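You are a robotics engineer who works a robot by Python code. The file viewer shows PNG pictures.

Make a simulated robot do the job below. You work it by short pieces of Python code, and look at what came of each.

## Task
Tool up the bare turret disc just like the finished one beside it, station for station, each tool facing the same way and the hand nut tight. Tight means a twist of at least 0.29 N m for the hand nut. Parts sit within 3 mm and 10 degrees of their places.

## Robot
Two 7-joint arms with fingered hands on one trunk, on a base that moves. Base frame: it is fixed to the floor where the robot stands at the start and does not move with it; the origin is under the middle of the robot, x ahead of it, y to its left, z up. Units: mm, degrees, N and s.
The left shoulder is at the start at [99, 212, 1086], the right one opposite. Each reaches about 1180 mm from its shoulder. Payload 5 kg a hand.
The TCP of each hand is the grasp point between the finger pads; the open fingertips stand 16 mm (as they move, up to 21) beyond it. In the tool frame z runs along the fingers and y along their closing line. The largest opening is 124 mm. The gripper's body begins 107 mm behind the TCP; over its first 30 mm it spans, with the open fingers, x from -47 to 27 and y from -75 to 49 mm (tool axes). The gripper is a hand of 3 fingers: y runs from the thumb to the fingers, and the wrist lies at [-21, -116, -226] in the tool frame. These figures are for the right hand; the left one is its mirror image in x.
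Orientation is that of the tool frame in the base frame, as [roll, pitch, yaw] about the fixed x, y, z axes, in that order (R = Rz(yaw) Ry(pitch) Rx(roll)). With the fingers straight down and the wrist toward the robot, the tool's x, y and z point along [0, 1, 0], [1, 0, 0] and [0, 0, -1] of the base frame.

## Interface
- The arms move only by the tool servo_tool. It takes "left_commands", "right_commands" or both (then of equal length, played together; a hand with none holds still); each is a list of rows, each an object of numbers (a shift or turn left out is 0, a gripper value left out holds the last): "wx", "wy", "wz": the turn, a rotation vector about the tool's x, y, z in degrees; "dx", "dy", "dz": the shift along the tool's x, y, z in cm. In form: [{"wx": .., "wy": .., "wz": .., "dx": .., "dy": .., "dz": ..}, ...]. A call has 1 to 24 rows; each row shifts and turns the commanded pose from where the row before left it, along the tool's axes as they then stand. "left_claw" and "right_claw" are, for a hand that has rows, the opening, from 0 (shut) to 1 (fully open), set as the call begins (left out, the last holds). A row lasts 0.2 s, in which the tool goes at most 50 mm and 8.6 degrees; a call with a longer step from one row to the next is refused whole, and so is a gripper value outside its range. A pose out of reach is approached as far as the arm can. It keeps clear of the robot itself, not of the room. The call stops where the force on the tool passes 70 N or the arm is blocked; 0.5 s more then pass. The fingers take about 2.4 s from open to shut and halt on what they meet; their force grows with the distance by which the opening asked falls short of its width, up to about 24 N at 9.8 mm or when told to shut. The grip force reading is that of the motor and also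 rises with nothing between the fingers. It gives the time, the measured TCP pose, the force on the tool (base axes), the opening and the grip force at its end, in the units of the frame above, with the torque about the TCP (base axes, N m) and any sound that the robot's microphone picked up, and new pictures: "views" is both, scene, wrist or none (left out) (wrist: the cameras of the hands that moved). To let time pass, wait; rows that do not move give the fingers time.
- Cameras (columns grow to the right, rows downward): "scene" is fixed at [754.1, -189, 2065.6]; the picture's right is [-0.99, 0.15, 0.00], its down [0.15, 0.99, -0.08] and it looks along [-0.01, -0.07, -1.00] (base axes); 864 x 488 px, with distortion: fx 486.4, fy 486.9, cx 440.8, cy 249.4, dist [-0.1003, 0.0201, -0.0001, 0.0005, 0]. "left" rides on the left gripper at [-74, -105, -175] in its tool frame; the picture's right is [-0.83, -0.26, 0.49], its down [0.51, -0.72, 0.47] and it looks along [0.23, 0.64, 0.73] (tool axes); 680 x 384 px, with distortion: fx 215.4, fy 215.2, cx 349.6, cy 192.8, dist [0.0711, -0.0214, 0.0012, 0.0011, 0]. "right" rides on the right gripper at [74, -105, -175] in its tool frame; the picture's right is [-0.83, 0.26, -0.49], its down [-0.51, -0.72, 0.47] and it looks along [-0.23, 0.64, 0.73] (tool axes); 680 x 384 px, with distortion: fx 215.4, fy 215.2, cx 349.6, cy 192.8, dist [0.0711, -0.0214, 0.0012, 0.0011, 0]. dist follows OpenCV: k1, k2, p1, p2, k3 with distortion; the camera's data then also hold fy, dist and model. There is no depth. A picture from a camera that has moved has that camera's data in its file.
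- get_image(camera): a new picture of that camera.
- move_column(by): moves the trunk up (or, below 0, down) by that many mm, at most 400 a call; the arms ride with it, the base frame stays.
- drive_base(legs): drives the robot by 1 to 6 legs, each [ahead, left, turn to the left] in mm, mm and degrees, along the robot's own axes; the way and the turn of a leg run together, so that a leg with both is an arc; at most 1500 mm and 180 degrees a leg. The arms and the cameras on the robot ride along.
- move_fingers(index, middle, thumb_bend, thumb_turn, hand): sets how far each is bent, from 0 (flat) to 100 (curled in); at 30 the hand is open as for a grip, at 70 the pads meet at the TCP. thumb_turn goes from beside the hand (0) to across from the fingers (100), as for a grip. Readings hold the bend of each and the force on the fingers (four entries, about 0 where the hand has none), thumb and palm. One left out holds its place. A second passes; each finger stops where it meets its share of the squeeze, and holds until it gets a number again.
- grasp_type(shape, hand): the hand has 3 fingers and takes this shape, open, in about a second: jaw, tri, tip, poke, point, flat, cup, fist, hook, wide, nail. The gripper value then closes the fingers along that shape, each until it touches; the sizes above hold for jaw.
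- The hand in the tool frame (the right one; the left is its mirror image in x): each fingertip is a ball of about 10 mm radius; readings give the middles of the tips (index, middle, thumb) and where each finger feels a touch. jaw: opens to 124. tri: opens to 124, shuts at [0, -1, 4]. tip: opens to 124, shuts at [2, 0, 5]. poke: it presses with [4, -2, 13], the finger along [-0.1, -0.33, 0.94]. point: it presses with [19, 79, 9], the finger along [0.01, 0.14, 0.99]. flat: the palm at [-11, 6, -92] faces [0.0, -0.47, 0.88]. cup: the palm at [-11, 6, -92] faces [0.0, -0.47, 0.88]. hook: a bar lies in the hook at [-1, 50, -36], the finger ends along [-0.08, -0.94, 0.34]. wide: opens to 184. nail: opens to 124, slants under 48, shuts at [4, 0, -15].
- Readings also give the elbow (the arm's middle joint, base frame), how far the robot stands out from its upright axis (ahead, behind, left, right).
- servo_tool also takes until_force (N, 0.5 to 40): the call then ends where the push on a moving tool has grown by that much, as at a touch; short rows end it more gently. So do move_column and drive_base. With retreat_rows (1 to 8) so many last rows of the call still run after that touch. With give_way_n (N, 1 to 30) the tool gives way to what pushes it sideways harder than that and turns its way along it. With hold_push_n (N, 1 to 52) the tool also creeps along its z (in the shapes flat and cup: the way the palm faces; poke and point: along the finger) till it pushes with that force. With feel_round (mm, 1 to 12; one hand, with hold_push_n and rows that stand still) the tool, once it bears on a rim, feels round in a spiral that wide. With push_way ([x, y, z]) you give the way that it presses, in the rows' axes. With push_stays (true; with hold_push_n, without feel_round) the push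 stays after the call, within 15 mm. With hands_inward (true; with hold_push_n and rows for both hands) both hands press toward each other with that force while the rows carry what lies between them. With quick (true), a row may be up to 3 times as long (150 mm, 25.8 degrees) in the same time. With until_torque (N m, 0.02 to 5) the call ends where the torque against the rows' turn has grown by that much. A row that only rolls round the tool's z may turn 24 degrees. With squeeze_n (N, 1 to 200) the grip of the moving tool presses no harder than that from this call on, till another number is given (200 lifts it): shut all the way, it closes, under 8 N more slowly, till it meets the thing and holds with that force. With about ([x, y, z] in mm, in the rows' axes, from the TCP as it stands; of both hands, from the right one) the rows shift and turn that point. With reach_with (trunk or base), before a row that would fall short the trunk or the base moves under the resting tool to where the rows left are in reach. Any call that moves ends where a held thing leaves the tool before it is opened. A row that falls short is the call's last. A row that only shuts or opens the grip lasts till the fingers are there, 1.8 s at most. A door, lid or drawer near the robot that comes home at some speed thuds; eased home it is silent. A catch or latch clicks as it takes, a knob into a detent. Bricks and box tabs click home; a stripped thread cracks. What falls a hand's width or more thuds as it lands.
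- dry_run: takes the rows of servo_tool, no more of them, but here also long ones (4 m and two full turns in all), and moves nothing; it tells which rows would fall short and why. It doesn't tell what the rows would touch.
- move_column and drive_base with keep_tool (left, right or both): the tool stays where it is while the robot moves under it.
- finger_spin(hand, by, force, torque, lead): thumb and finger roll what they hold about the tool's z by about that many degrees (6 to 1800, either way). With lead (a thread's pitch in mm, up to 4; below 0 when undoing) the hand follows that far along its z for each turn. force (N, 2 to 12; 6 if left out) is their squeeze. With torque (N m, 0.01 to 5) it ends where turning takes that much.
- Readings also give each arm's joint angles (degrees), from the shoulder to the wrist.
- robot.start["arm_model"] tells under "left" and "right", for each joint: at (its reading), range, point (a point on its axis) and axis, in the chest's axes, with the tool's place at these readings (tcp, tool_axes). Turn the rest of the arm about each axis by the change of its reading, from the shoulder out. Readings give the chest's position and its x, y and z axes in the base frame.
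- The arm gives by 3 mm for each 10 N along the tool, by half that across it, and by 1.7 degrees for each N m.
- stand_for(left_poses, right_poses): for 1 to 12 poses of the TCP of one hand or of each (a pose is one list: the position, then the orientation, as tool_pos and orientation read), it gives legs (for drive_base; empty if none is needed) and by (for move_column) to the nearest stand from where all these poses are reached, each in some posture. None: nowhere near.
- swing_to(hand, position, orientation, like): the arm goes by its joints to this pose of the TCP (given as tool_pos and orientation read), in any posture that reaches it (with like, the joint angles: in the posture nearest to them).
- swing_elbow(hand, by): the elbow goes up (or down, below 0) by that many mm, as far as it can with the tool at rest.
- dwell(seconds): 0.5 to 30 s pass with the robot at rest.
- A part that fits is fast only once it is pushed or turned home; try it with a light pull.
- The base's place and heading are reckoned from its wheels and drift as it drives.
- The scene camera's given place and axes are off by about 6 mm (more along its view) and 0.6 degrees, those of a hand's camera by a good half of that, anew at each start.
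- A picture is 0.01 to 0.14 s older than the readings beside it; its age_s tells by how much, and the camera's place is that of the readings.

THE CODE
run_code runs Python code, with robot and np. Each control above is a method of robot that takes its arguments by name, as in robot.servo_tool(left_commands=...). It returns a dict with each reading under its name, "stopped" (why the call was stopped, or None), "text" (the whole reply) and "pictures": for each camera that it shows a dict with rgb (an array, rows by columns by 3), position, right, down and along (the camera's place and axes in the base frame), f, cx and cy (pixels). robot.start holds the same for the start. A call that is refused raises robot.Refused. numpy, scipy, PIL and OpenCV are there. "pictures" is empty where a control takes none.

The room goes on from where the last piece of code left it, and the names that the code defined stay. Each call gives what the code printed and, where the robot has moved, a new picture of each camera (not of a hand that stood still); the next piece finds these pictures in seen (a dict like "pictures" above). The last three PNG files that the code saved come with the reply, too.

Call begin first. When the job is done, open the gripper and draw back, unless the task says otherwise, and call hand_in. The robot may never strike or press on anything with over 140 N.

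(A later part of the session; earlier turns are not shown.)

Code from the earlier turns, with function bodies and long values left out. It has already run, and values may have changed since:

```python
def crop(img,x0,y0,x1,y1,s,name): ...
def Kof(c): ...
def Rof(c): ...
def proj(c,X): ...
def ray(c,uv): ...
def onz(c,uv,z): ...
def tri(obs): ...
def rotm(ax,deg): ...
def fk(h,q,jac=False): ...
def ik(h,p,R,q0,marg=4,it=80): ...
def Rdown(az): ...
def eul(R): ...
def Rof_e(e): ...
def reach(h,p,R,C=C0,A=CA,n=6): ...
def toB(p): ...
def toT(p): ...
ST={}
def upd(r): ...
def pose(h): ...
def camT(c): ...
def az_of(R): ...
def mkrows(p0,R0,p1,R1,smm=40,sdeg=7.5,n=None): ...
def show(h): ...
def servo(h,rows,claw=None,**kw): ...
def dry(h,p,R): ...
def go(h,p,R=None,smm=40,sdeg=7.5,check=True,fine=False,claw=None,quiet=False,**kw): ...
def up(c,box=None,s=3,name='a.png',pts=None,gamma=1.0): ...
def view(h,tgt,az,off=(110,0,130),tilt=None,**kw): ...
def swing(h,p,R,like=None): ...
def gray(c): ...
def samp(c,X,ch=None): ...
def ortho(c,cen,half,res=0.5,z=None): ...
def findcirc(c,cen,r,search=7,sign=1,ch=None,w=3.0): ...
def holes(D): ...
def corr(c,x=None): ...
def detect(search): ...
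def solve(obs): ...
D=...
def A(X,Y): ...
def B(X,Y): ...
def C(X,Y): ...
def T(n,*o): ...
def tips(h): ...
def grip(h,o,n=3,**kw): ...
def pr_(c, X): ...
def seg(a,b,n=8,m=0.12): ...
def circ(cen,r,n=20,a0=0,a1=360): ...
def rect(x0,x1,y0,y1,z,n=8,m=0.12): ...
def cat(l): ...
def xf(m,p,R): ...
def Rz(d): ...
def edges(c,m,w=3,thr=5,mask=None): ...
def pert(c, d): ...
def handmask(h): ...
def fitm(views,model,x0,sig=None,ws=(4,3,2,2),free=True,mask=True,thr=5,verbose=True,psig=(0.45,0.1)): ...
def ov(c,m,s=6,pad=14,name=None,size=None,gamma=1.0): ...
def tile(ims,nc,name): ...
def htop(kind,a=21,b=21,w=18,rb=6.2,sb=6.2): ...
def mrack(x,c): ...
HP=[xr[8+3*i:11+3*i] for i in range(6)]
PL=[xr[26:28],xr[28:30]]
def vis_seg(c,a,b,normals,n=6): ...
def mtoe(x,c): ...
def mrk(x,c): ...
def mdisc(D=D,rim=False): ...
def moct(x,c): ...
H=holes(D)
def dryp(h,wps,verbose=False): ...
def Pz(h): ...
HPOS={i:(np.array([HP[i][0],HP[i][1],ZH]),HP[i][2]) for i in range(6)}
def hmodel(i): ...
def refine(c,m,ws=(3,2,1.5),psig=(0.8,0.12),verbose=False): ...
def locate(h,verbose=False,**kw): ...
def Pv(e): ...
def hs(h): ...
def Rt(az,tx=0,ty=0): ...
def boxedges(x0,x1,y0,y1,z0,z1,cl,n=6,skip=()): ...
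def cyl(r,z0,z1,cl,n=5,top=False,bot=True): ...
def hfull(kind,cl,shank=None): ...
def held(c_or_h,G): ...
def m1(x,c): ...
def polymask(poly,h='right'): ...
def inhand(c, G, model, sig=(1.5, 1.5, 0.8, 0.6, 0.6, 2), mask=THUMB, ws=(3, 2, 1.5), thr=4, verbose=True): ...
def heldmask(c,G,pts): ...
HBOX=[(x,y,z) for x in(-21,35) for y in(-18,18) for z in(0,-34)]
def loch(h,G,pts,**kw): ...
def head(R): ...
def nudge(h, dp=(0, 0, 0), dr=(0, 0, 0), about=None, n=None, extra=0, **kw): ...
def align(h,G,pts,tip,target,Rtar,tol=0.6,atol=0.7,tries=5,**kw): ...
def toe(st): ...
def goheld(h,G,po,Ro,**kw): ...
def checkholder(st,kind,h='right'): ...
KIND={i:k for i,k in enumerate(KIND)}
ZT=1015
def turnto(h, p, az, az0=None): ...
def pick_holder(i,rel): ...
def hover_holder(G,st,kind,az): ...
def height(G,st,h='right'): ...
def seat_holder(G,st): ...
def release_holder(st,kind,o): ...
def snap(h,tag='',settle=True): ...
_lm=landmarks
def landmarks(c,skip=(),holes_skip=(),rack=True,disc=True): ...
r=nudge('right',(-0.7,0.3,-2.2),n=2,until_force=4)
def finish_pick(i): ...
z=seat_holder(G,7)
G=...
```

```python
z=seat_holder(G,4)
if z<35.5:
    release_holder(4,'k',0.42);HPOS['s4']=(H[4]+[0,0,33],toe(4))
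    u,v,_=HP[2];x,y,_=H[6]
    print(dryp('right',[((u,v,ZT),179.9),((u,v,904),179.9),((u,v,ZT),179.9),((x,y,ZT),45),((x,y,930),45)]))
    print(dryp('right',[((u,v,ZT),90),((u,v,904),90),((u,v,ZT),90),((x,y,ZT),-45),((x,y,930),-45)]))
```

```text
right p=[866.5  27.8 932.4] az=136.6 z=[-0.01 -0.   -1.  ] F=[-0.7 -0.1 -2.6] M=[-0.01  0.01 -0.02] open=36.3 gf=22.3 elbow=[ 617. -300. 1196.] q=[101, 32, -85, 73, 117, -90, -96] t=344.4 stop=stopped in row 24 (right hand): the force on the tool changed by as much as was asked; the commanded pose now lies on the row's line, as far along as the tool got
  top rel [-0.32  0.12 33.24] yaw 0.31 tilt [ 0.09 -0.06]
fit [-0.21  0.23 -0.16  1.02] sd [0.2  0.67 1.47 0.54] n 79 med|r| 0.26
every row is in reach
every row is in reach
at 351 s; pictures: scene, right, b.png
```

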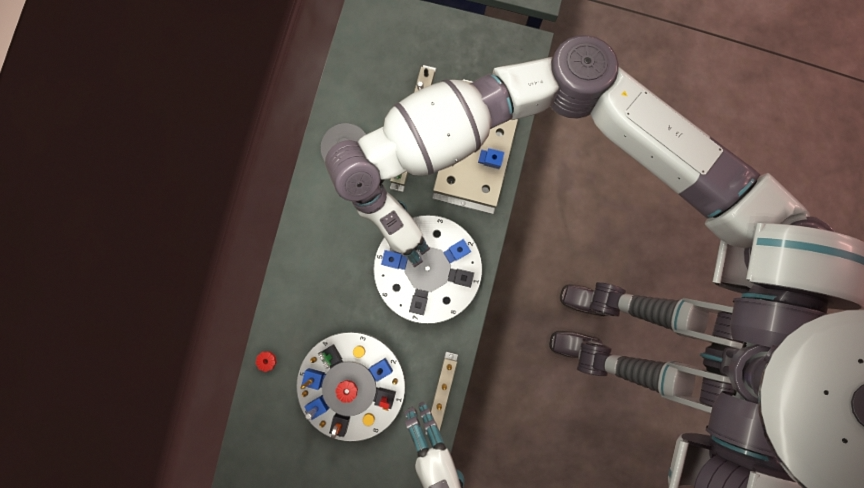

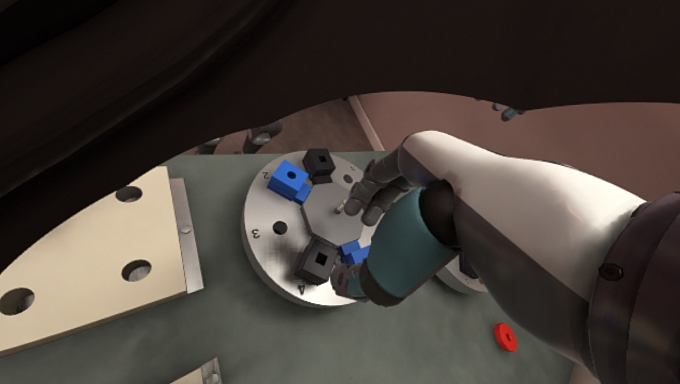

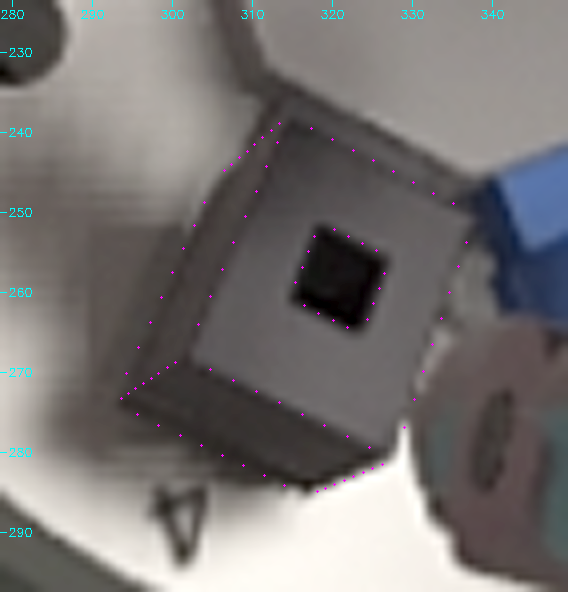

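```python
def turnto(h,p,az,az0=None):
    p0,R0=pose(h);a0=az_of(R0) if az0 is None else az0
    if h=='right' and a0<-130:a0+=360
    if h=='left' and a0>130:a0-=360
    n=int(np.ceil(abs(az-a0)/100)) or 1
    for k in range(1,n+1):
        go(h,p0+(np.array(p,float)-p0)*k/n,a0+(az-a0)*k/n,smm=30,quiet=k<n)
G=pick_holder(2,180)
G=hover_holder(G,6,'b',45)
```

```text
right p=[ 714.5 -217.6 1014.8] az=-179.9 z=[-0.  0. -1.] F=[-0.   0.6 -0.5] M=[0.02 0.01 0.05] open=52.7 gf=0.1 elbow=[ 488. -469. 1285.] q=[114, 59, -97, 100, 116, -111, -134] t=353.1 stop=None
  hover err [-1.57  1.92  2.09] (159, 0.45)
right p=[ 714.9 -214.4  905.1] az=-179.6 z=[ 0.  0. -1.] F=[1.1 0.7 0.2] M=[-0.05 -0.04 -0.01] open=36.4 gf=22.1 elbow=[ 493. -458. 1245.] q=[106, 56, -100, 98, 109, -103, -138] t=359.0 stop=None
  fingers [10.0, 9.0, 0.0, 0.0, 19.2, 0.0] [[11.6, 26.5, 5.3], [-12.2, 27.6, 3.3], [0.5, -29.0, 3.6]] [[12.1, 19.1, 6.0], [-12.1, 18.9, 3.7], [0.2, -21.8, 3.1]] | []
refine d [ 1.52 -0.38 -0.54 -0.08  0.01 -0.02] sd [0.1  0.15 0.18 0.06 0.11 0.04] (116, 0.47)
  G [ 0.15 -0.97 -3.55]
right p=[ 713.5 -213.7 1014.6] az=-179.6 z=[ 0.  0. -1.] F=[-0.4  0.9 -4.4] M=[-0.03  0.02  0.  ] open=35.2 gf=22.0 elbow=[ 485. -467. 1287.] q=[114, 58, -97, 101, 116, -111, -134] t=363.5 stop=None
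right p=[ 864.7  151.4 1018.5] az=45.6 z=[ 0.  0. -1.] F=[-0.   0.3 -5. ] M=[ 0.02 -0.05 -0.02] open=35.1 gf=22.1 elbow=[ 604. -326. 1366.] q=[126, 35, -112, 105, 77, -40, 34] t=368.2 stop=None
fit [ 0.3  -0.93  0.46  0.17 -0.33 -0.7 ] sd [0.23 0.36 0.52 0.44 0.35 0.44] n 59 med|r| 0.19
  G [ 0.45 -1.9  -3.09]
  align 0 err [ 1.03 -0.11  0.94] rot [-0.01  0.03 -0.75] (139, 0.2)
  align 1 err [-0.37 -0.13  0.47] rot [-0.03 -0.   -0.23] (140, 0.21)
at 372 s; pictures: scene, right, a.png
```

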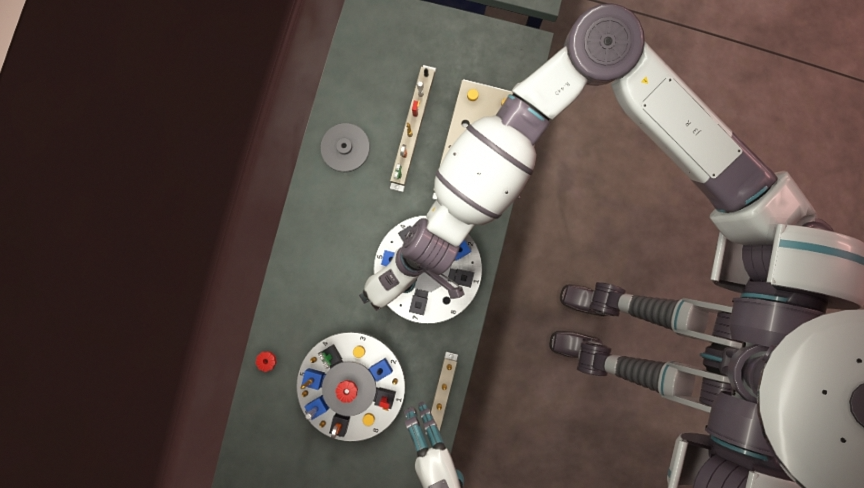

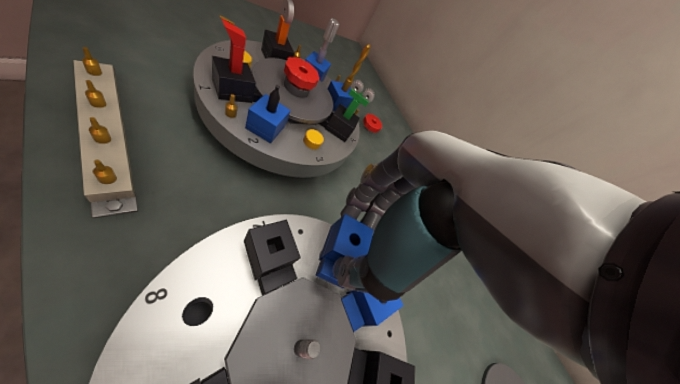

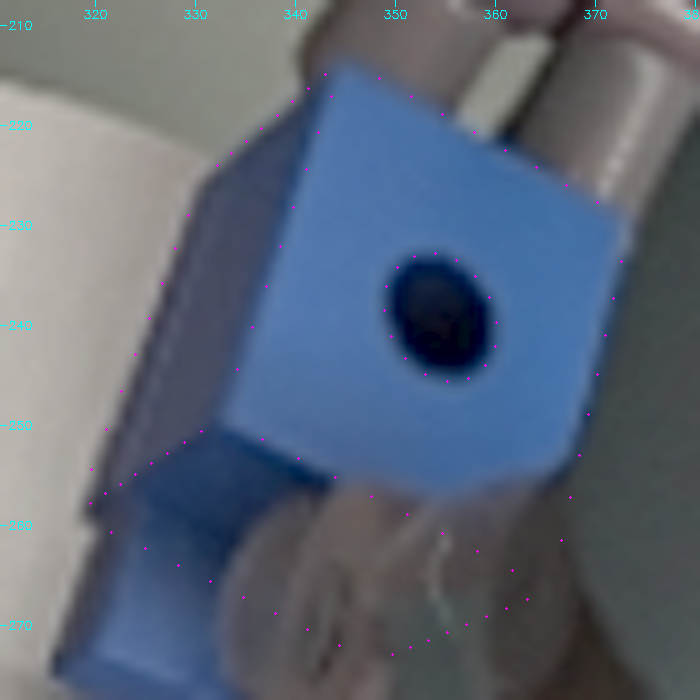

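```python
z=seat_holder(G,6)
if z<35.5:
    release_holder(6,'b',0.42);HPOS['s6']=(H[6]+[0,0,33],toe(6))
    V=[]
    for az,off in [(90,(100,10,115)),(45,(110,10,115)),(0,(110,10,115)),(-30,(110,10,115))]:
        V.append(view('right',D[:3],az,off))
    tile([c['rgb'][60:,:400] for c in V],2,'a.png')
```

```text
right p=[866.3 153.2 931.9] az=45.2 z=[-0.    0.01 -1.  ] F=[ 1.5 -0.1 -2.2] M=[ 0.01 -0.05  0.03] open=34.0 gf=22.1 elbow=[ 617. -314. 1314.] q=[119, 34, -114, 102, 68, -36, 38] t=377.1 stop=stopped in row 24 (right hand): the force on the tool changed by as much as was asked; the commanded pose now lies on the row's line, as far along as the tool got
  top rel [-0.02 -0.11 33.26] yaw 0.26 tilt [-0.06 -0.02]
fit [ 0.01  0.12 -1.07 -0.3 ] sd [0.59 0.17 1.27 0.61] n 79 med|r| 0.13
right p=[ 903.    81.4 1017.7] az=90.3 z=[-0.    0.01 -1.  ] F=[-0.1 -1.  -0.3] M=[-0.   -0.04  0.01] open=51.3 gf=0.1 elbow=[ 605. -338. 1284.] q=[114, 37, -96, 84, 120, -58, -52] t=384.6 stop=None
right p=[ 873.7    2.9 1014.6] az=44.6 z=[ 0.  0. -1.] F=[0.  0.2 0.4] M=[-0.03  0.01 -0.01] open=51.3 gf=0.0 elbow=[ 529. -425. 1346.] q=[126, 50, -113, 106, 85, -40, 16] t=387.2 stop=None
right p=[ 794.5  -22.8 1015.3] az=-0.3 z=[ 0.01 -0.   -1.  ] F=[ 0.8 -0.1 -0.5] M=[-0.03  0.01  0.  ] open=51.3 gf=0.1 elbow=[ 510. -440. 1350.] q=[127, 53, -113, 126, 52, -68, 85] t=389.3 stop=None
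right p=[ 738.3    0.6 1016.4] az=-29.7 z=[ 0.    0.01 -1.  ] F=[ 0.5 -0.6  0. ] M=[0.03 0.04 0.01] open=51.3 gf=0.1 elbow=[ 563. -386. 1351.] q=[126, 44, -110, 131, 57, -93, 119] t=391.2 stop=None
at 392 s; pictures: scene, right, b.png, a.png
```

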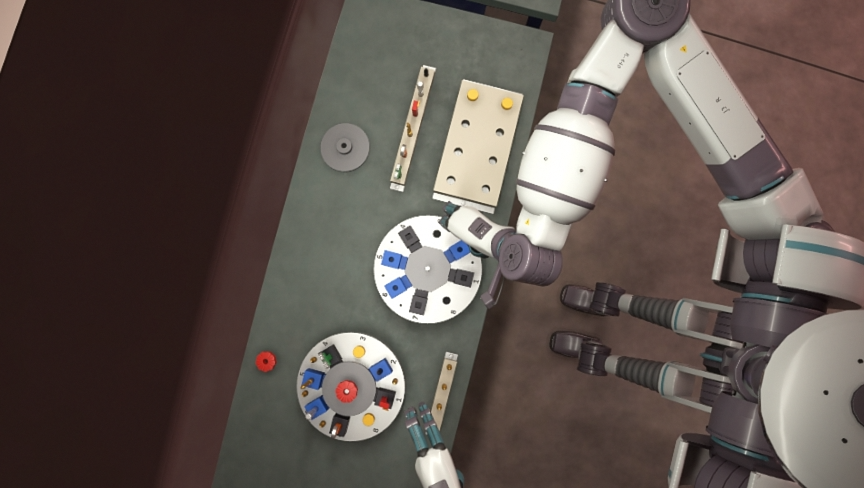

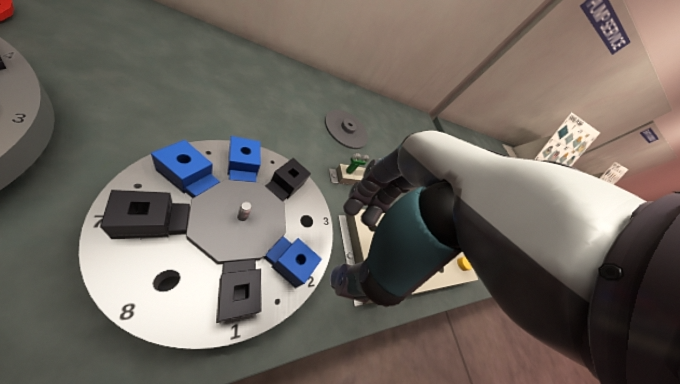

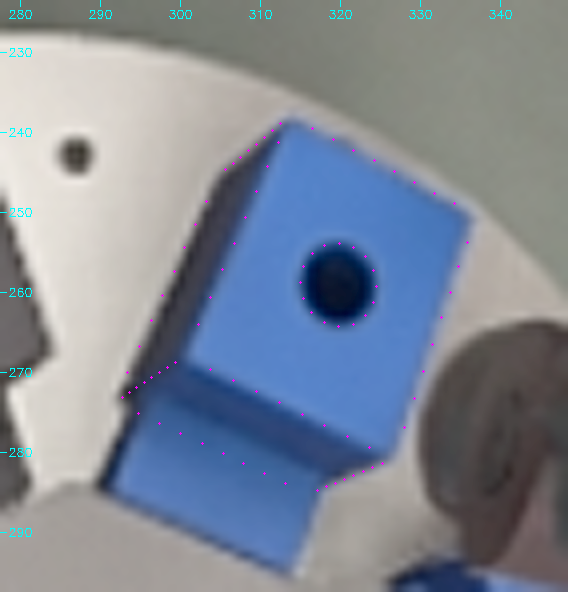

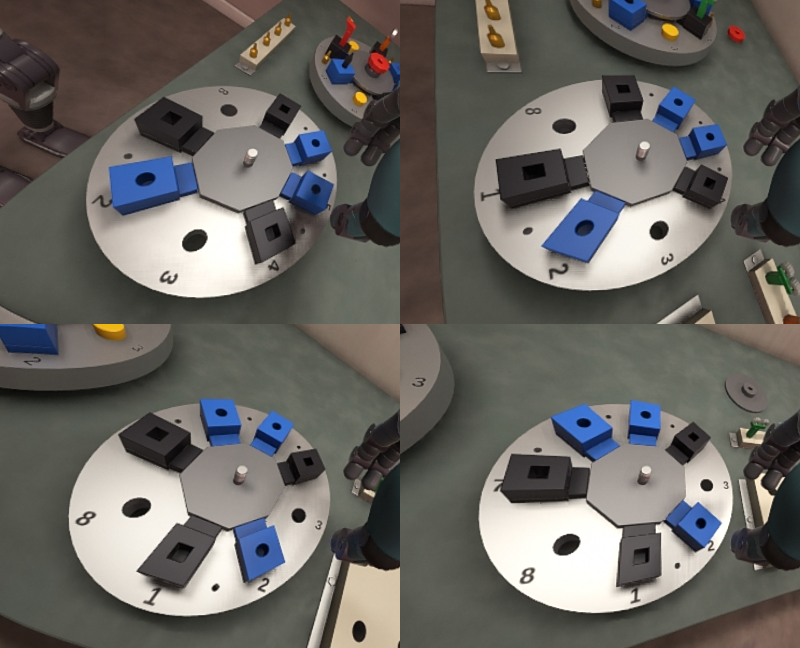

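```python
STS=[1,2,4,5,6,7]
for s_ in STS:HPOS['s%d'%s_]=(None,0)
def occl(c,pts):
    # drop model points that a holder hides
    P=c['position'];keep=np.ones(len(pts),bool)
    for s_ in STS:
        R=Rz(toe(s_));o=(P-H[s_])@R;X=(pts-H[s_])@R;d=X-o
        lo=np.array([-22.5,-19.5,0]);hi=np.array([21.5,19.5,33.])
        t1=(lo-o)/d;t2=(hi-o)/d;tn=np.minimum(t1,t2).max(1);tf=np.maximum(t1,t2).min(1)
        keep&=~((tn<tf)&(tn<0.995)&(X[:,2]<30))
    return keep
_lm2=landmarks
def landmarks(c,**kw):
    m=_lm2(c,**kw);k=occl(c,m[0]);return m[0][k],m[1][k]
V2=[refine(c,landmarks(c,rack=False),verbose=True) for c in V]
TOP={}
for s_ in STS:
    k=KIND['s%d'%s_]
    x,_=fitm(V2,lambda x,c:xf(hmodel('s%d'%s_),H[s_]+x[:3],Rz(toe(s_)+x[3])),[0,0,33,0],free=False,ws=(2,1.5))
    TOP[s_]=x
RK2=[]
go('right',[760,-200,ZT],0)
for tgt,az,off in [((760,-300,880),0,(100,10,90)),((760,-340,880),-35,(90,10,90)),((760,-320,880),45,(90,10,90))]:
    RK2.append(view('right',tgt,az,off))
def mrk2(x,c):
    z,r,zp,rp=x[:4]
    return cat([circ((HP[i][0]+x[8],HP[i][1]+x[9],z),r,14) for i in range(6)]+[circ((x[4+2*i],x[5+2*i],zp),rp,20) for i in range(2)])
x,cs=fitm(RK2,mrk2,[875,10,886.4,13.8,*PL[0],*PL[1],0,0],sig=[9,9,9,9,9,9,9,9,.2,.2],ws=(3,2,1.5))
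ov(cs[0],mrk2(x,0),4,name='a.png');
```

```text
refine d [-1.4  -0.96 -1.38 -0.09  0.04  0.03] sd [0.23 0.24 0.28 0.09 0.09 0.07] (171, 0.15)
refine d [ 0.97 -0.19 -0.12 -0.01 -0.03  0.03] sd [0.24 0.22 0.28 0.09 0.09 0.07] (174, 0.15)
refine d [-0.29  0.18 -0.88  0.02  0.01  0.  ] sd [0.26 0.23 0.28 0.09 0.1  0.07] (170, 0.17)
refine d [-0.96  0.3  -0.56 -0.    0.04 -0.05] sd [0.24 0.23 0.28 0.09 0.09 0.07] (174, 0.15)
fit [ 0.23  0.36 33.65  0.83] sd [0.08 0.1  0.24 0.38] n 177 med|r| 0.27
fit [-0.08  0.24 33.86 -0.07] sd [0.06 0.06 0.2  0.35] n 188 med|r| 0.15
fit [ 0.35  0.03 33.26  0.99] sd [0.17 0.1  0.32 0.48] n 185 med|r| 0.15
fit [-0.14  0.29 33.99 -0.21] sd [0.19 0.12 0.3  0.5 ] n 190 med|r| 0.14
fit [-0.37 -0.2  34.   -0.37] sd [0.17 0.14 0.27 0.45] n 192 med|r| 0.11
fit [-0.06 -0.16 33.77  0.83] sd [0.11 0.13 0.25 0.41] n 190 med|r| 0.13
right p=[ 758.8 -201.5 1017. ] az=-0.0 z=[-0. -0. -1.] F=[ 0.  -0.3  0.2] M=[-0.02  0.01 -0.02] open=51.3 gf=0.1 elbow=[ 341. -540. 1314.] q=[132, 77, -117, 128, 55, -60, 63] t=393.5 stop=None
right p=[ 748.2 -399.9  969.2] az=0.0 z=[-0. -0. -1.] F=[ 0.7  0.1 -1. ] M=[-0.02  0.    0.  ] open=51.3 gf=0.0 elbow=[ 222. -563. 1274.] q=[125, 92, -113, 115, 65, -47, 33] t=395.2 stop=None
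right p=[ 701.4 -407.2  970.2] az=-35.2 z=[ 0. -0. -1.] F=[0.1 0.1 0.5] M=[-0.04  0.02 -0.01] open=51.3 gf=0.1 elbow=[ 205. -565. 1270.] q=[124, 94, -112, 125, 46, -70, 77] t=397.3 stop=None
right p=[ 815.6 -389.7  969.8] az=44.9 z=[ 0.    0.01 -1.  ] F=[-0.5 -1.2  0.6] M=[-0.01 -0.01  0.01] open=51.3 gf=0.0 elbow=[ 320. -549. 1285.] q=[121, 81, -109, 92, 117, -48, -44] t=400.6 stop=None
fit [ 873.83   10.71  887.18   13.73  717.71 -366.89  807.77 -365.78    0.2     0.23] sd [0.43 0.05 0.76 0.08 0.25 0.24 0.45 0.26 0.17 0.17] n 344 med|r| 0.12
at 401 s; pictures: scene, right, a.png
```

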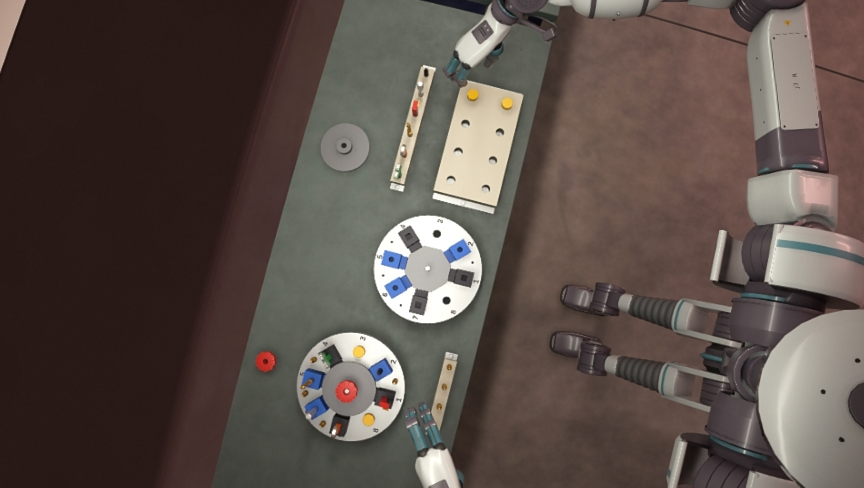

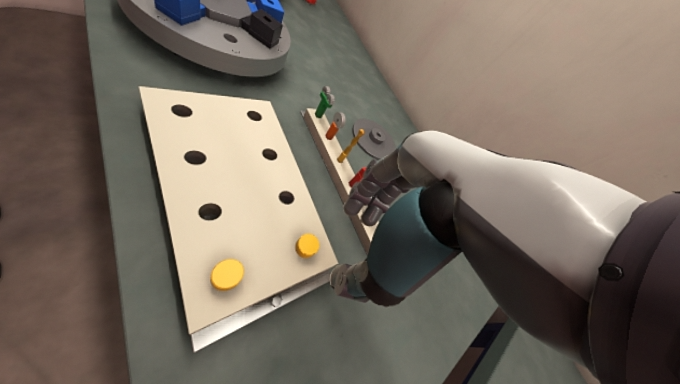

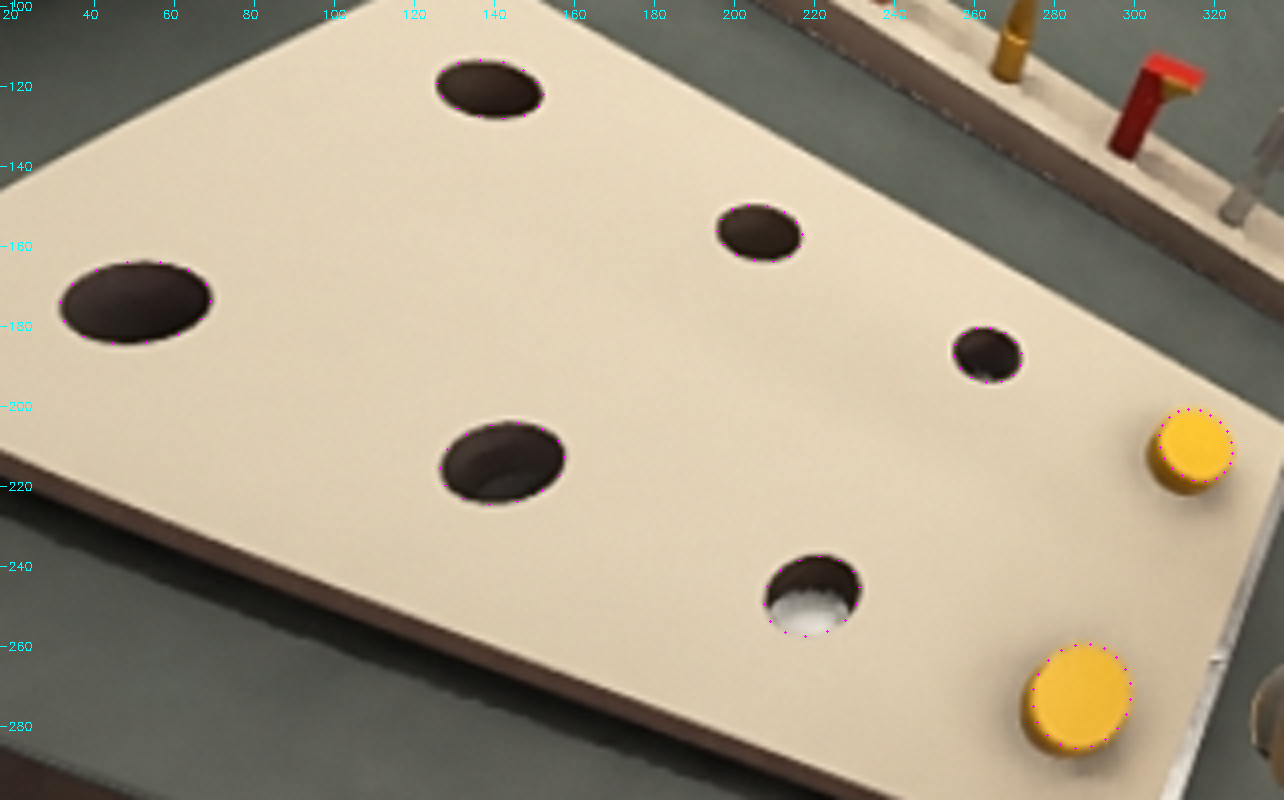

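```python
for s_ in STS:HPOS['s%d'%s_]=(H[s_]+[*TOP[s_][:2],33.8],toe(s_)+TOP[s_][3]*.7)
PLUGS={0:np.array([717.5,-367.2,886.6]),1:np.array([807.8,-366.0,886.6])}
def infov(c,m):
    Y=(m[0]-c['position'])@Rof(c).T
    ok=(Y[:,2]>30)&(np.abs(Y[:,0])<1.5*Y[:,2])&(np.abs(Y[:,1])<.87*Y[:,2]);return m[0][ok],m[1][ok]
def lm_rack(c,skip=()):
    m=[circ((HP[i][0],HP[i][1],874.1),10.7,14) for i in range(6)]
    for i,p in PLUGS.items():
        if i in skip:continue
        m.append(circ(p,13.75,16) if p is not None else circ((PL[i][0],PL[i][1],874.1),10.7,14))
    return infov(c,cat(m))
def landmarks(c,**kw):
    m=_lm(c,rack=False);k=occl(c,m[0]);return m[0][k],m[1][k]
def reach_plug(i,az):
    h='right';p=PLUGS[i];R=Rt(az,-0)
    cen=p+R@[0,-1.2,0]
    turnto(h,[cen[0],cen[1],950],az);grip(h,0.31,n=2)
    go(h,[cen[0],cen[1],908],R,smm=20,quiet=True)
    for k in range(3):
        c=snap(h);e=refine(c,lm_rack(c,(i,)));err=np.r_[cen[:2],908]-e['pose'][0];print('  hover err',err.round(2),e['q'])
        if np.linalg.norm(err[:2])<1:break
        nudge(h,err*.8)
    r=servo(h,[{'dz':0.3}]*4+[{'dz':0.1}]*10,until_force=2.5);show(h);hs(h)
    c=snap(h);e=refine(c,lm_rack(c,(i,)));print(Pv(e))
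    return e
e=reach_plug(0,-35)
up(e,(300,190,400,290),8,'a.png',pr_(e,circ(PLUGS[0],13.75)[0]));
```

```text
right p=[ 717.6 -366.4  950.8] az=-35.3 z=[-0. -0. -1.] F=[ 0.4 -1.4  0.4] M=[-0.02  0.01  0.01] open=51.3 gf=0.1 elbow=[ 251. -560. 1272.] q=[116, 88, -108, 126, 44, -71, 84] t=404.0 stop=None
  hover err [0.68 1.63 1.04] (77, 0.19)
  hover err [-0.05  0.44  0.19] (79, 0.18)
right p=[ 715.7 -366.5  891.2] az=-35.1 z=[-0.  0. -1.] F=[-0.3  0.7  0.6] M=[-0.   -0.02  0.03] open=39.7 gf=0.1 elbow=[ 270. -557. 1267.] q=[110, 86, -110, 123, 38, -66, 90] t=410.5 stop=stopped in row 11 (right hand): the force on the tool changed by as much as was asked; the commanded pose now lies on the row's line, as far along as the tool got
  fingers [0.3, 0.1, 0.0, 0.0, 0.0, 0.0] [[12.0, 29.5, 4.8], [-11.3, 29.1, 4.9], [-0.3, -29.4, 2.8]] [[12.5, 18.7, 5.3], [-11.4, 18.9, 5.6], [0.1, -21.4, 3.6]] | ["stopped in row 11 (right hand): the force on the tool changed by as much as was asked; the commanded pose now lies on the row's line, as far along as the tool got"]
[ 716.64 -366.16  890.88  -35.15   -0.22    0.26]
at 411 s; pictures: scene, right, a.png
```

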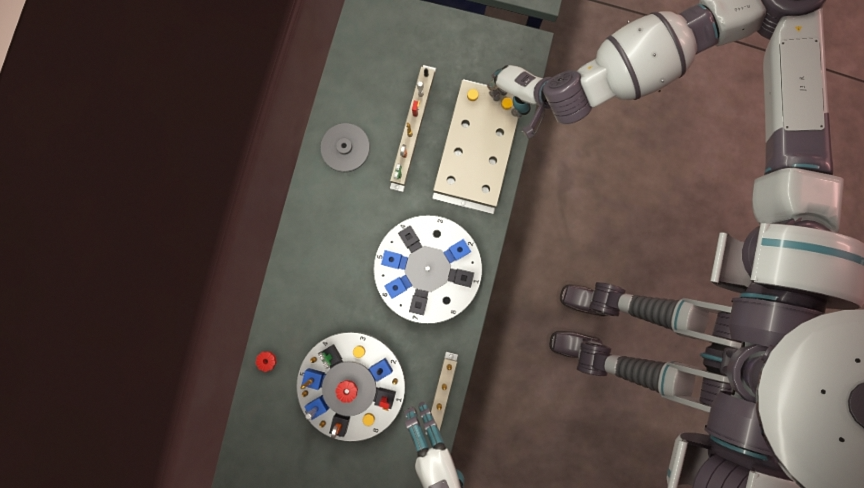

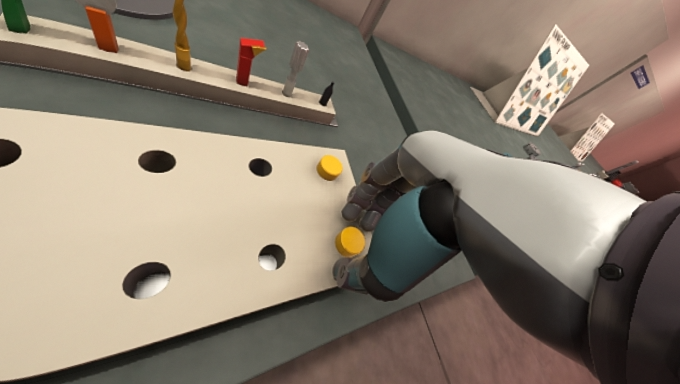

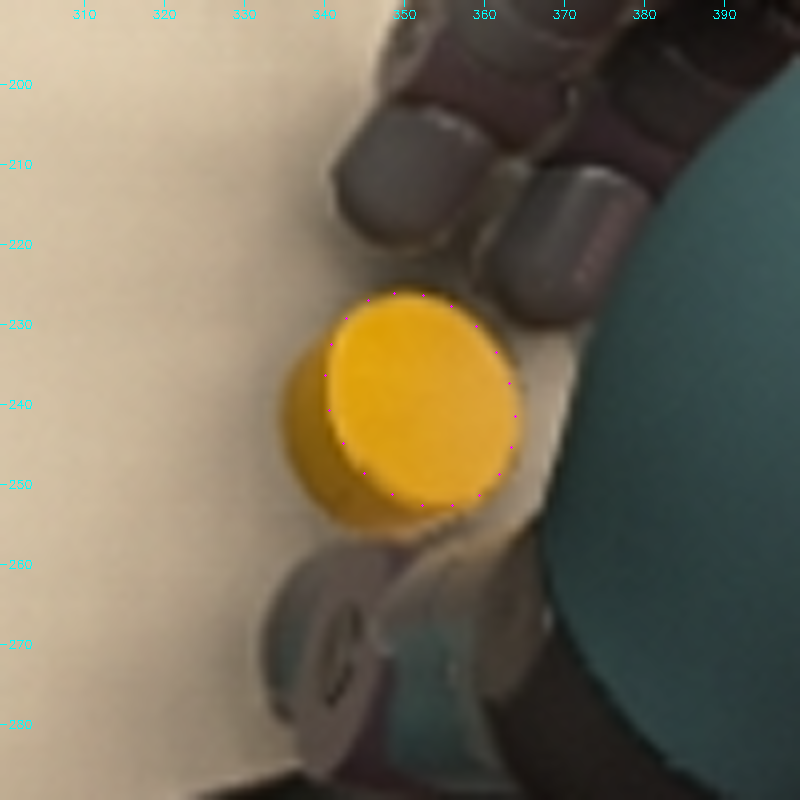

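```python
grip('right',0.0,n=5,squeeze_n=12);show('right');hs('right')
c=snap('right');e=refine(c,lm_rack(c,(0,)));print(Pv(e))
Gp=(e['pose'][1].T@(PLUGS[0]-e['pose'][0]),e['pose'][1].T@Rz(0));print(Gp[0])
i1=up(e,(310,200,400,290),7,None,pr_(e,circ(PLUGS[0],13.75)[0]))
r=servo('right',[{'dz':-0.2}]*8,until_force=8);show('right');hs('right')
c=snap('right');i2=up(c,(310,200,400,290),7,None,pr_(c,xf(circ((0,0,0),13.75),*held(c,Gp))[0]))
tile([i1,i2],2,'a.png')
```

```text
right p=[ 715.7 -366.5  891. ] az=-35.1 z=[-0.  0. -1.] F=[ 0.3 -0.4  0.6] M=[ 0.01 -0.01  0.02] open=21.3 gf=8.8 elbow=[ 270. -557. 1267.] q=[110, 86, -110, 123, 38, -66, 90] t=412.7 stop=None
  fingers [3.6, 3.7, 0.1, 0.0, 7.9, 0.0] [[13.3, 17.5, 4.7], [-13.4, 17.5, 4.8], [-0.6, -22.1, 3.2]] [[9.8, 12.7, 5.1], [-7.2, 11.9, 3.6], [0.6, -13.0, 2.7]] | []
[ 716.67 -366.19  890.78  -35.16   -0.25    0.26]
[-0.35  1.28  4.18]
right p=[ 716.7 -366.4  906.4] az=-35.1 z=[-0.  0. -1.] F=[ 0.2 -0.3  0.2] M=[ 0.02 -0.01 -0.02] open=19.7 gf=12.2 elbow=[ 263. -561. 1268.] q=[111, 87, -108, 124, 40, -68, 88] t=415.2 stop=None
  fingers [5.8, 6.7, 0.1, 0.0, 10.8, 0.0] [[12.4, 18.0, 4.6], [-11.9, 17.0, 5.2], [-0.6, -22.1, 3.2]] [[9.0, 12.3, 4.4], [-6.6, 12.2, 5.4], [0.5, -14.1, 2.8]] | []
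at 416 s; pictures: scene, right, a.png
```

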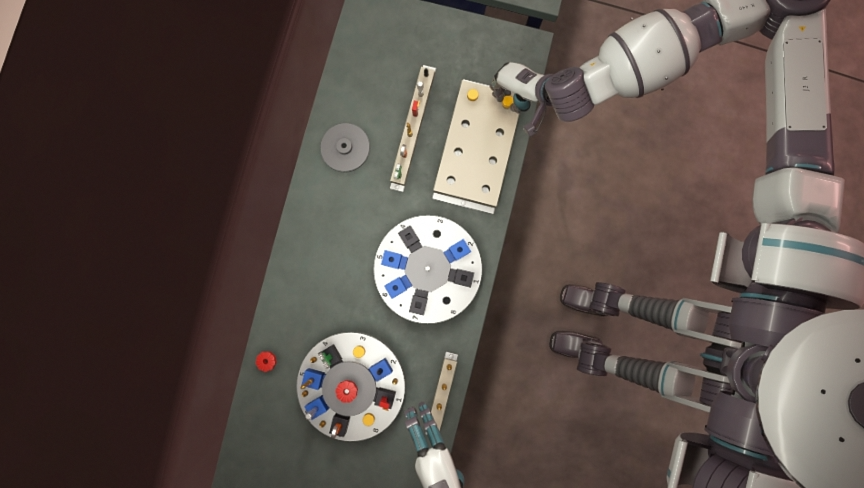

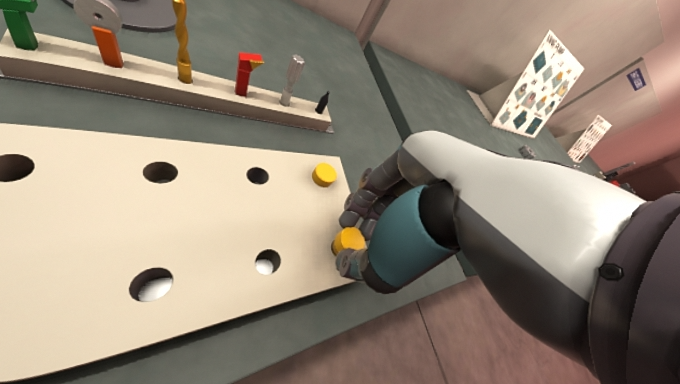

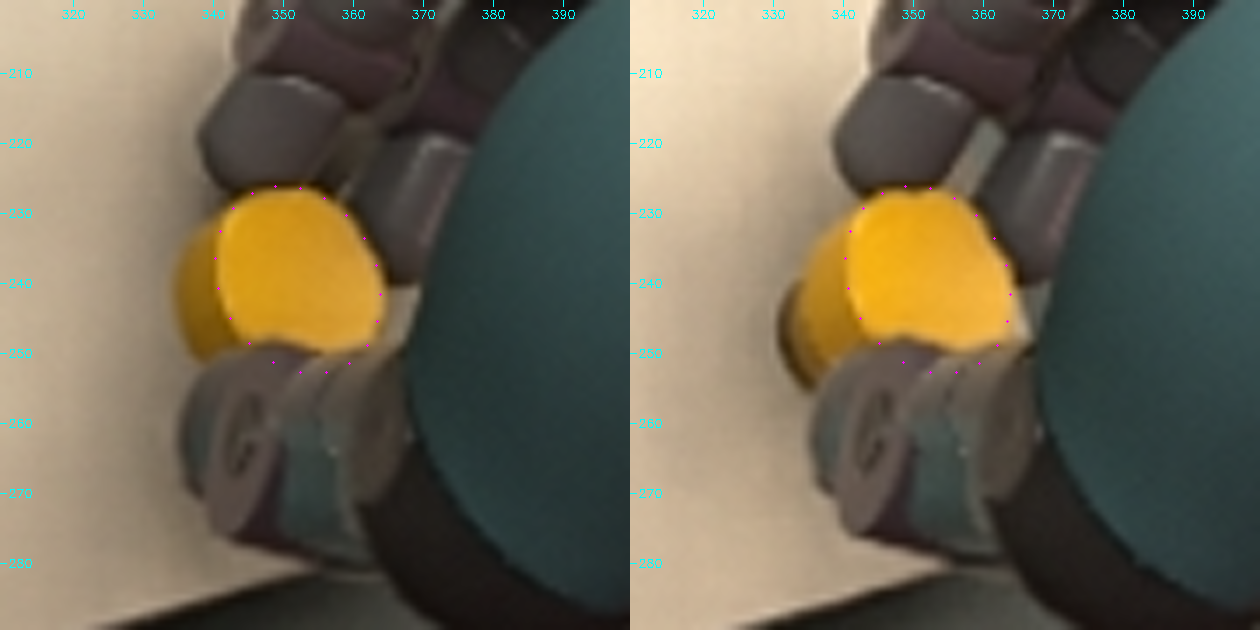

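```python
r=servo('right',[{'dz':-0.3}]*8,until_force=8);PLUGS[0]=None
go('right',[717,-366,1000],smm=20)
go('right',[H[3][0],H[3][1],1000],-35,smm=25)
goheld('right',Gp,H[3]+[0,0,12.5+28+8],Rz(0),smm=15);hs('right')
b=snap('right')
def plugm(cl,L=None):
    l=[cyl(13.8,-12.3,0,cl,3,top=True)]
    if L:l.append(cyl(9.6,-12.3-L,-22,cl,3))
    return cat(l)
po,Ro=held(b,Gp)
ov(b,cat([xf(plugm(Ro.T@(b['position']-po),26),po,Ro),circ(H[3],10)]),12,size=70,name='a.png');
```

```text
right p=[ 719.  -365.3 1000.9] az=-35.1 z=[-0.  0. -1.] F=[-1.4  0.4 -0.6] M=[-0.   -0.02 -0.04] open=19.7 gf=12.1 elbow=[ 246. -563. 1273.] q=[115, 90, -99, 126, 49, -75, 80] t=419.0 stop=None
right p=[802.3   0.7 997.7] az=-34.7 z=[-0.  0. -1.] F=[ 0.5 -0.5 -0.5] M=[ 0.02 -0.01  0.  ] open=19.7 gf=12.5 elbow=[ 580. -375. 1284.] q=[114, 43, -99, 120, 53, -98, 114] t=422.8 stop=None
right p=[803.9   0.9 952.9] az=-35.1 z=[-0.  0. -1.] F=[-0.  -0.2 -0.2] M=[-0.02 -0.03 -0.02] open=19.7 gf=12.0 elbow=[ 581. -371. 1261.] q=[111, 42, -101, 119, 49, -96, 116] t=423.8 stop=None
  fingers [5.8, 6.7, 0.1, 0.1, 10.6, 0.0] [[12.4, 18.0, 4.6], [-11.9, 17.0, 5.2], [-0.6, -22.1, 3.2]] [[8.7, 12.2, 5.0], [-7.5, 12.4, 4.9], [1.1, -14.2, 3.0]] | []
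at 424 s; pictures: scene, right, a.png
```

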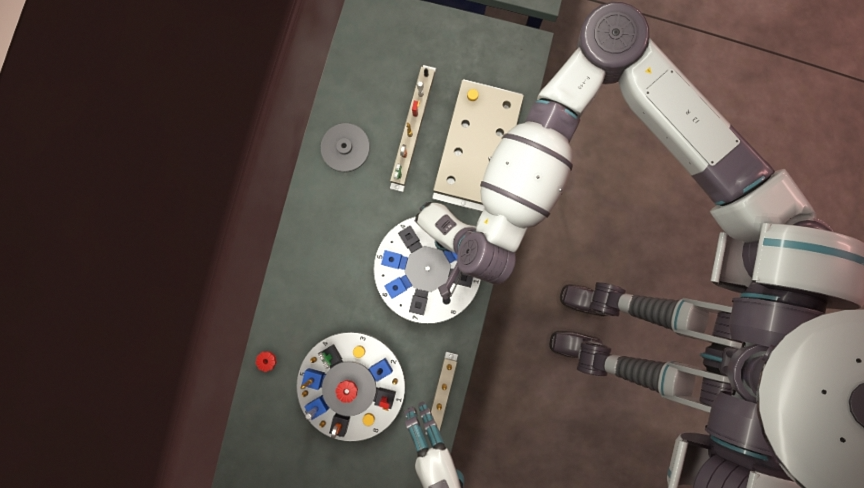

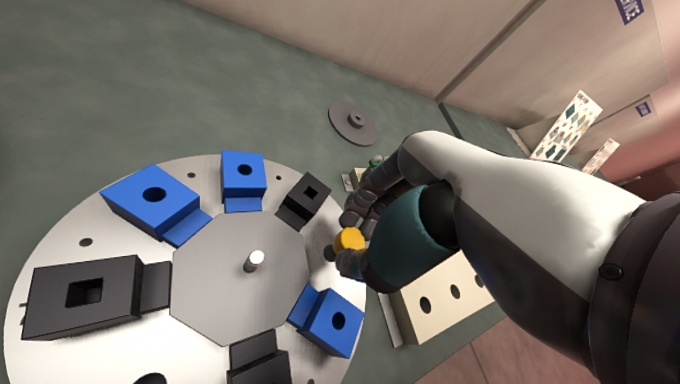

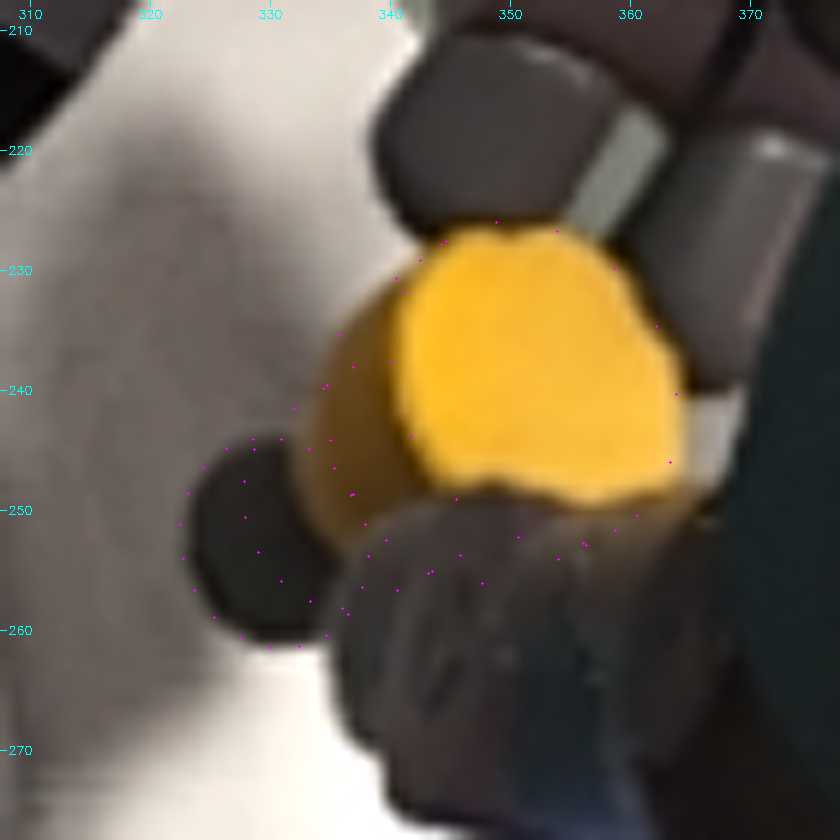

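```python
PBOX=[(x,y,z) for x in(-14,14) for y in(-14,14) for z in(0,-26)]
def relh(h,G,pts,st):
    e=loch(h,G,pts);po,Ro=held(e,G);d=po-H[st];print('  rel',d.round(2),'tilt',np.degrees(Ro[:2,2]).round(2),e['q']);return d
goheld('right',Gp,H[3]+[0,0,12.5+14+5],Rz(0),smm=8)
align('right',Gp,PBOX,(0,0,-26.5),H[3]+[0,0,4],Rz(0),tol=0.7,tries=6,atol=1)
r=servo('right',[{'dz':0.1}]*21,until_force=3);show('right');hs('right')
d=relh('right',Gp,PBOX,3)
b=snap('right');ov(b,xf(circ((0,0,0),13.8),*held(b,Gp)),12,size=70,name='a.png');
```

```text
right p=[803.1   2.5 938.1] az=-35.0 z=[-0.  0. -1.] F=[0.5 0.4 0.5] M=[ 0.01  0.02 -0.03] open=19.7 gf=11.7 elbow=[ 582. -368. 1257.] q=[110, 41, -102, 119, 48, -95, 116] t=425.3 stop=None
  align 0 err [-0.42 -0.52 -1.88] rot [ 0.15 -0.01 -0.14] (314, 0.26)
right p=[803.    3.  930.5] az=-35.0 z=[-0.  0. -1.] F=[-0.4  0.   0.8] M=[-0.02  0.02 -0.03] open=20.1 gf=12.4 elbow=[ 584. -367. 1247.] q=[109, 41, -102, 118, 47, -95, 117] t=428.4 stop=stopped in row 11 (right hand): the force on the tool changed by as much as was asked; the commanded pose now lies on the row's line, as far along as the tool got
  fingers [6.9, 7.1, 0.1, 0.0, 11.9, 0.0] [[12.4, 18.0, 4.6], [-11.9, 17.0, 5.2], [1.1, -20.4, 2.6]] [[9.2, 12.0, 5.2], [-7.7, 12.4, 4.2], [0.5, -13.7, 3.0]] | ["stopped in row 11 (right hand): the force on the tool changed by as much as was asked; the commanded pose now lies on the row's line, as far along as the tool got"]
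  rel [ 0.13  0.8  24.84] tilt [-0.02  0.2 ] (307, 0.25)
at 429 s; pictures: scene, right, a.png
```

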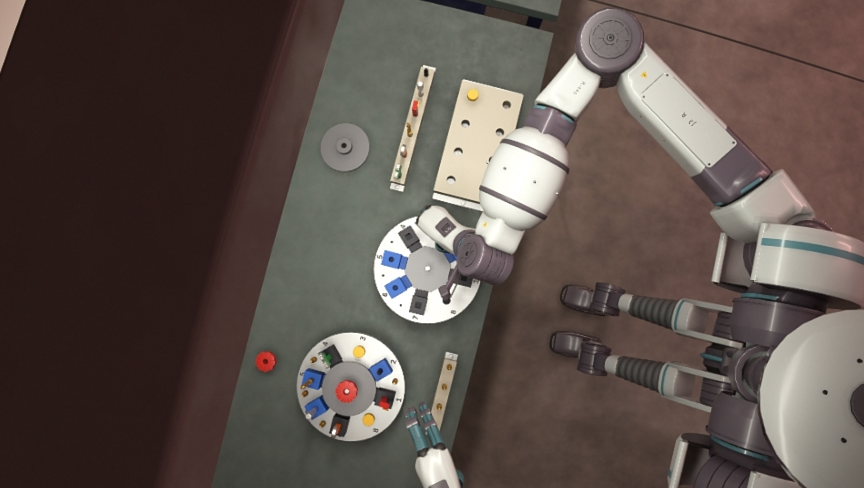

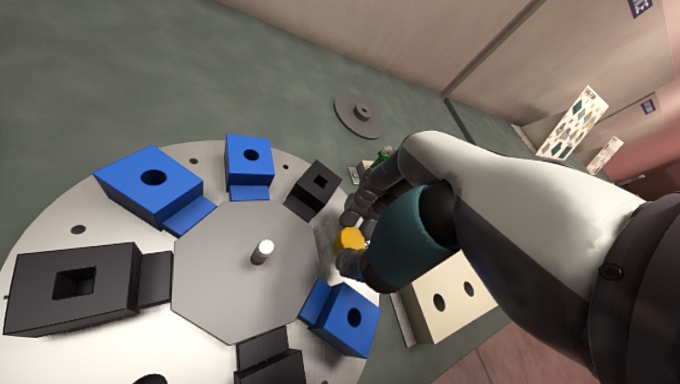

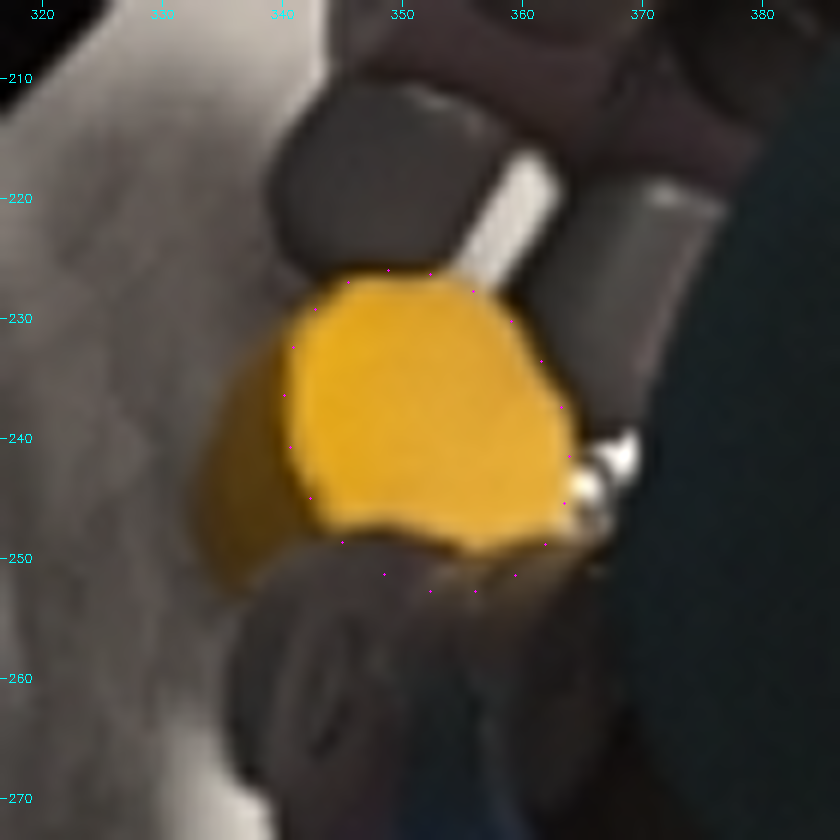

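```python
r=servo('right',[{}]*3,hold_push_n=4,feel_round=2);show('right');hs('right');print([l for l in ST['text'].split('\n') if 'first touch' in l or 'mean' in l])
d=relh('right',Gp,PBOX,3)
b=snap('right');ov(b,xf(circ((0,0,0),13.8),*held(b,Gp)),12,size=70,name='a.png');
```

```text
right p=[802.9   1.2 916.2] az=-35.2 z=[-0.01  0.01 -1.  ] F=[ 0.8 -1.3  0.9] M=[ 0.03 -0.01 -0.02] open=19.5 gf=12.2 elbow=[ 579. -372. 1237.] q=[108, 42, -101, 118, 46, -94, 116] t=436.0 stop=stopped in row 3 (right hand): it sank and bears again, or is held from two sides; the commanded pose is now the measured one
  fingers [7.2, 5.9, 0.0, 0.0, 11.1, 0.1] [[12.4, 18.0, 4.6], [-12.2, 17.6, 3.7], [1.1, -20.4, 2.6]] [[8.9, 14.7, 5.7], [-7.1, 12.3, 5.5], [1.0, -12.5, 2.9]] | ['stopped in row 3 (right hand): it sank and bears again, or is held from two sides; the commanded pose is now the measured one']
['left_mean force: [-0.02, -0.16, -0.15]', 'right_mean force: [-0.1, -0.03, 1.57]', 'the right tool went since the first touch: [0.1, -2.2, -13.3]']
  rel [ 1.12 -1.21 11.16] tilt [ 0.47 -0.4 ] (293, 0.24)
at 437 s; pictures: scene, right, a.png
```

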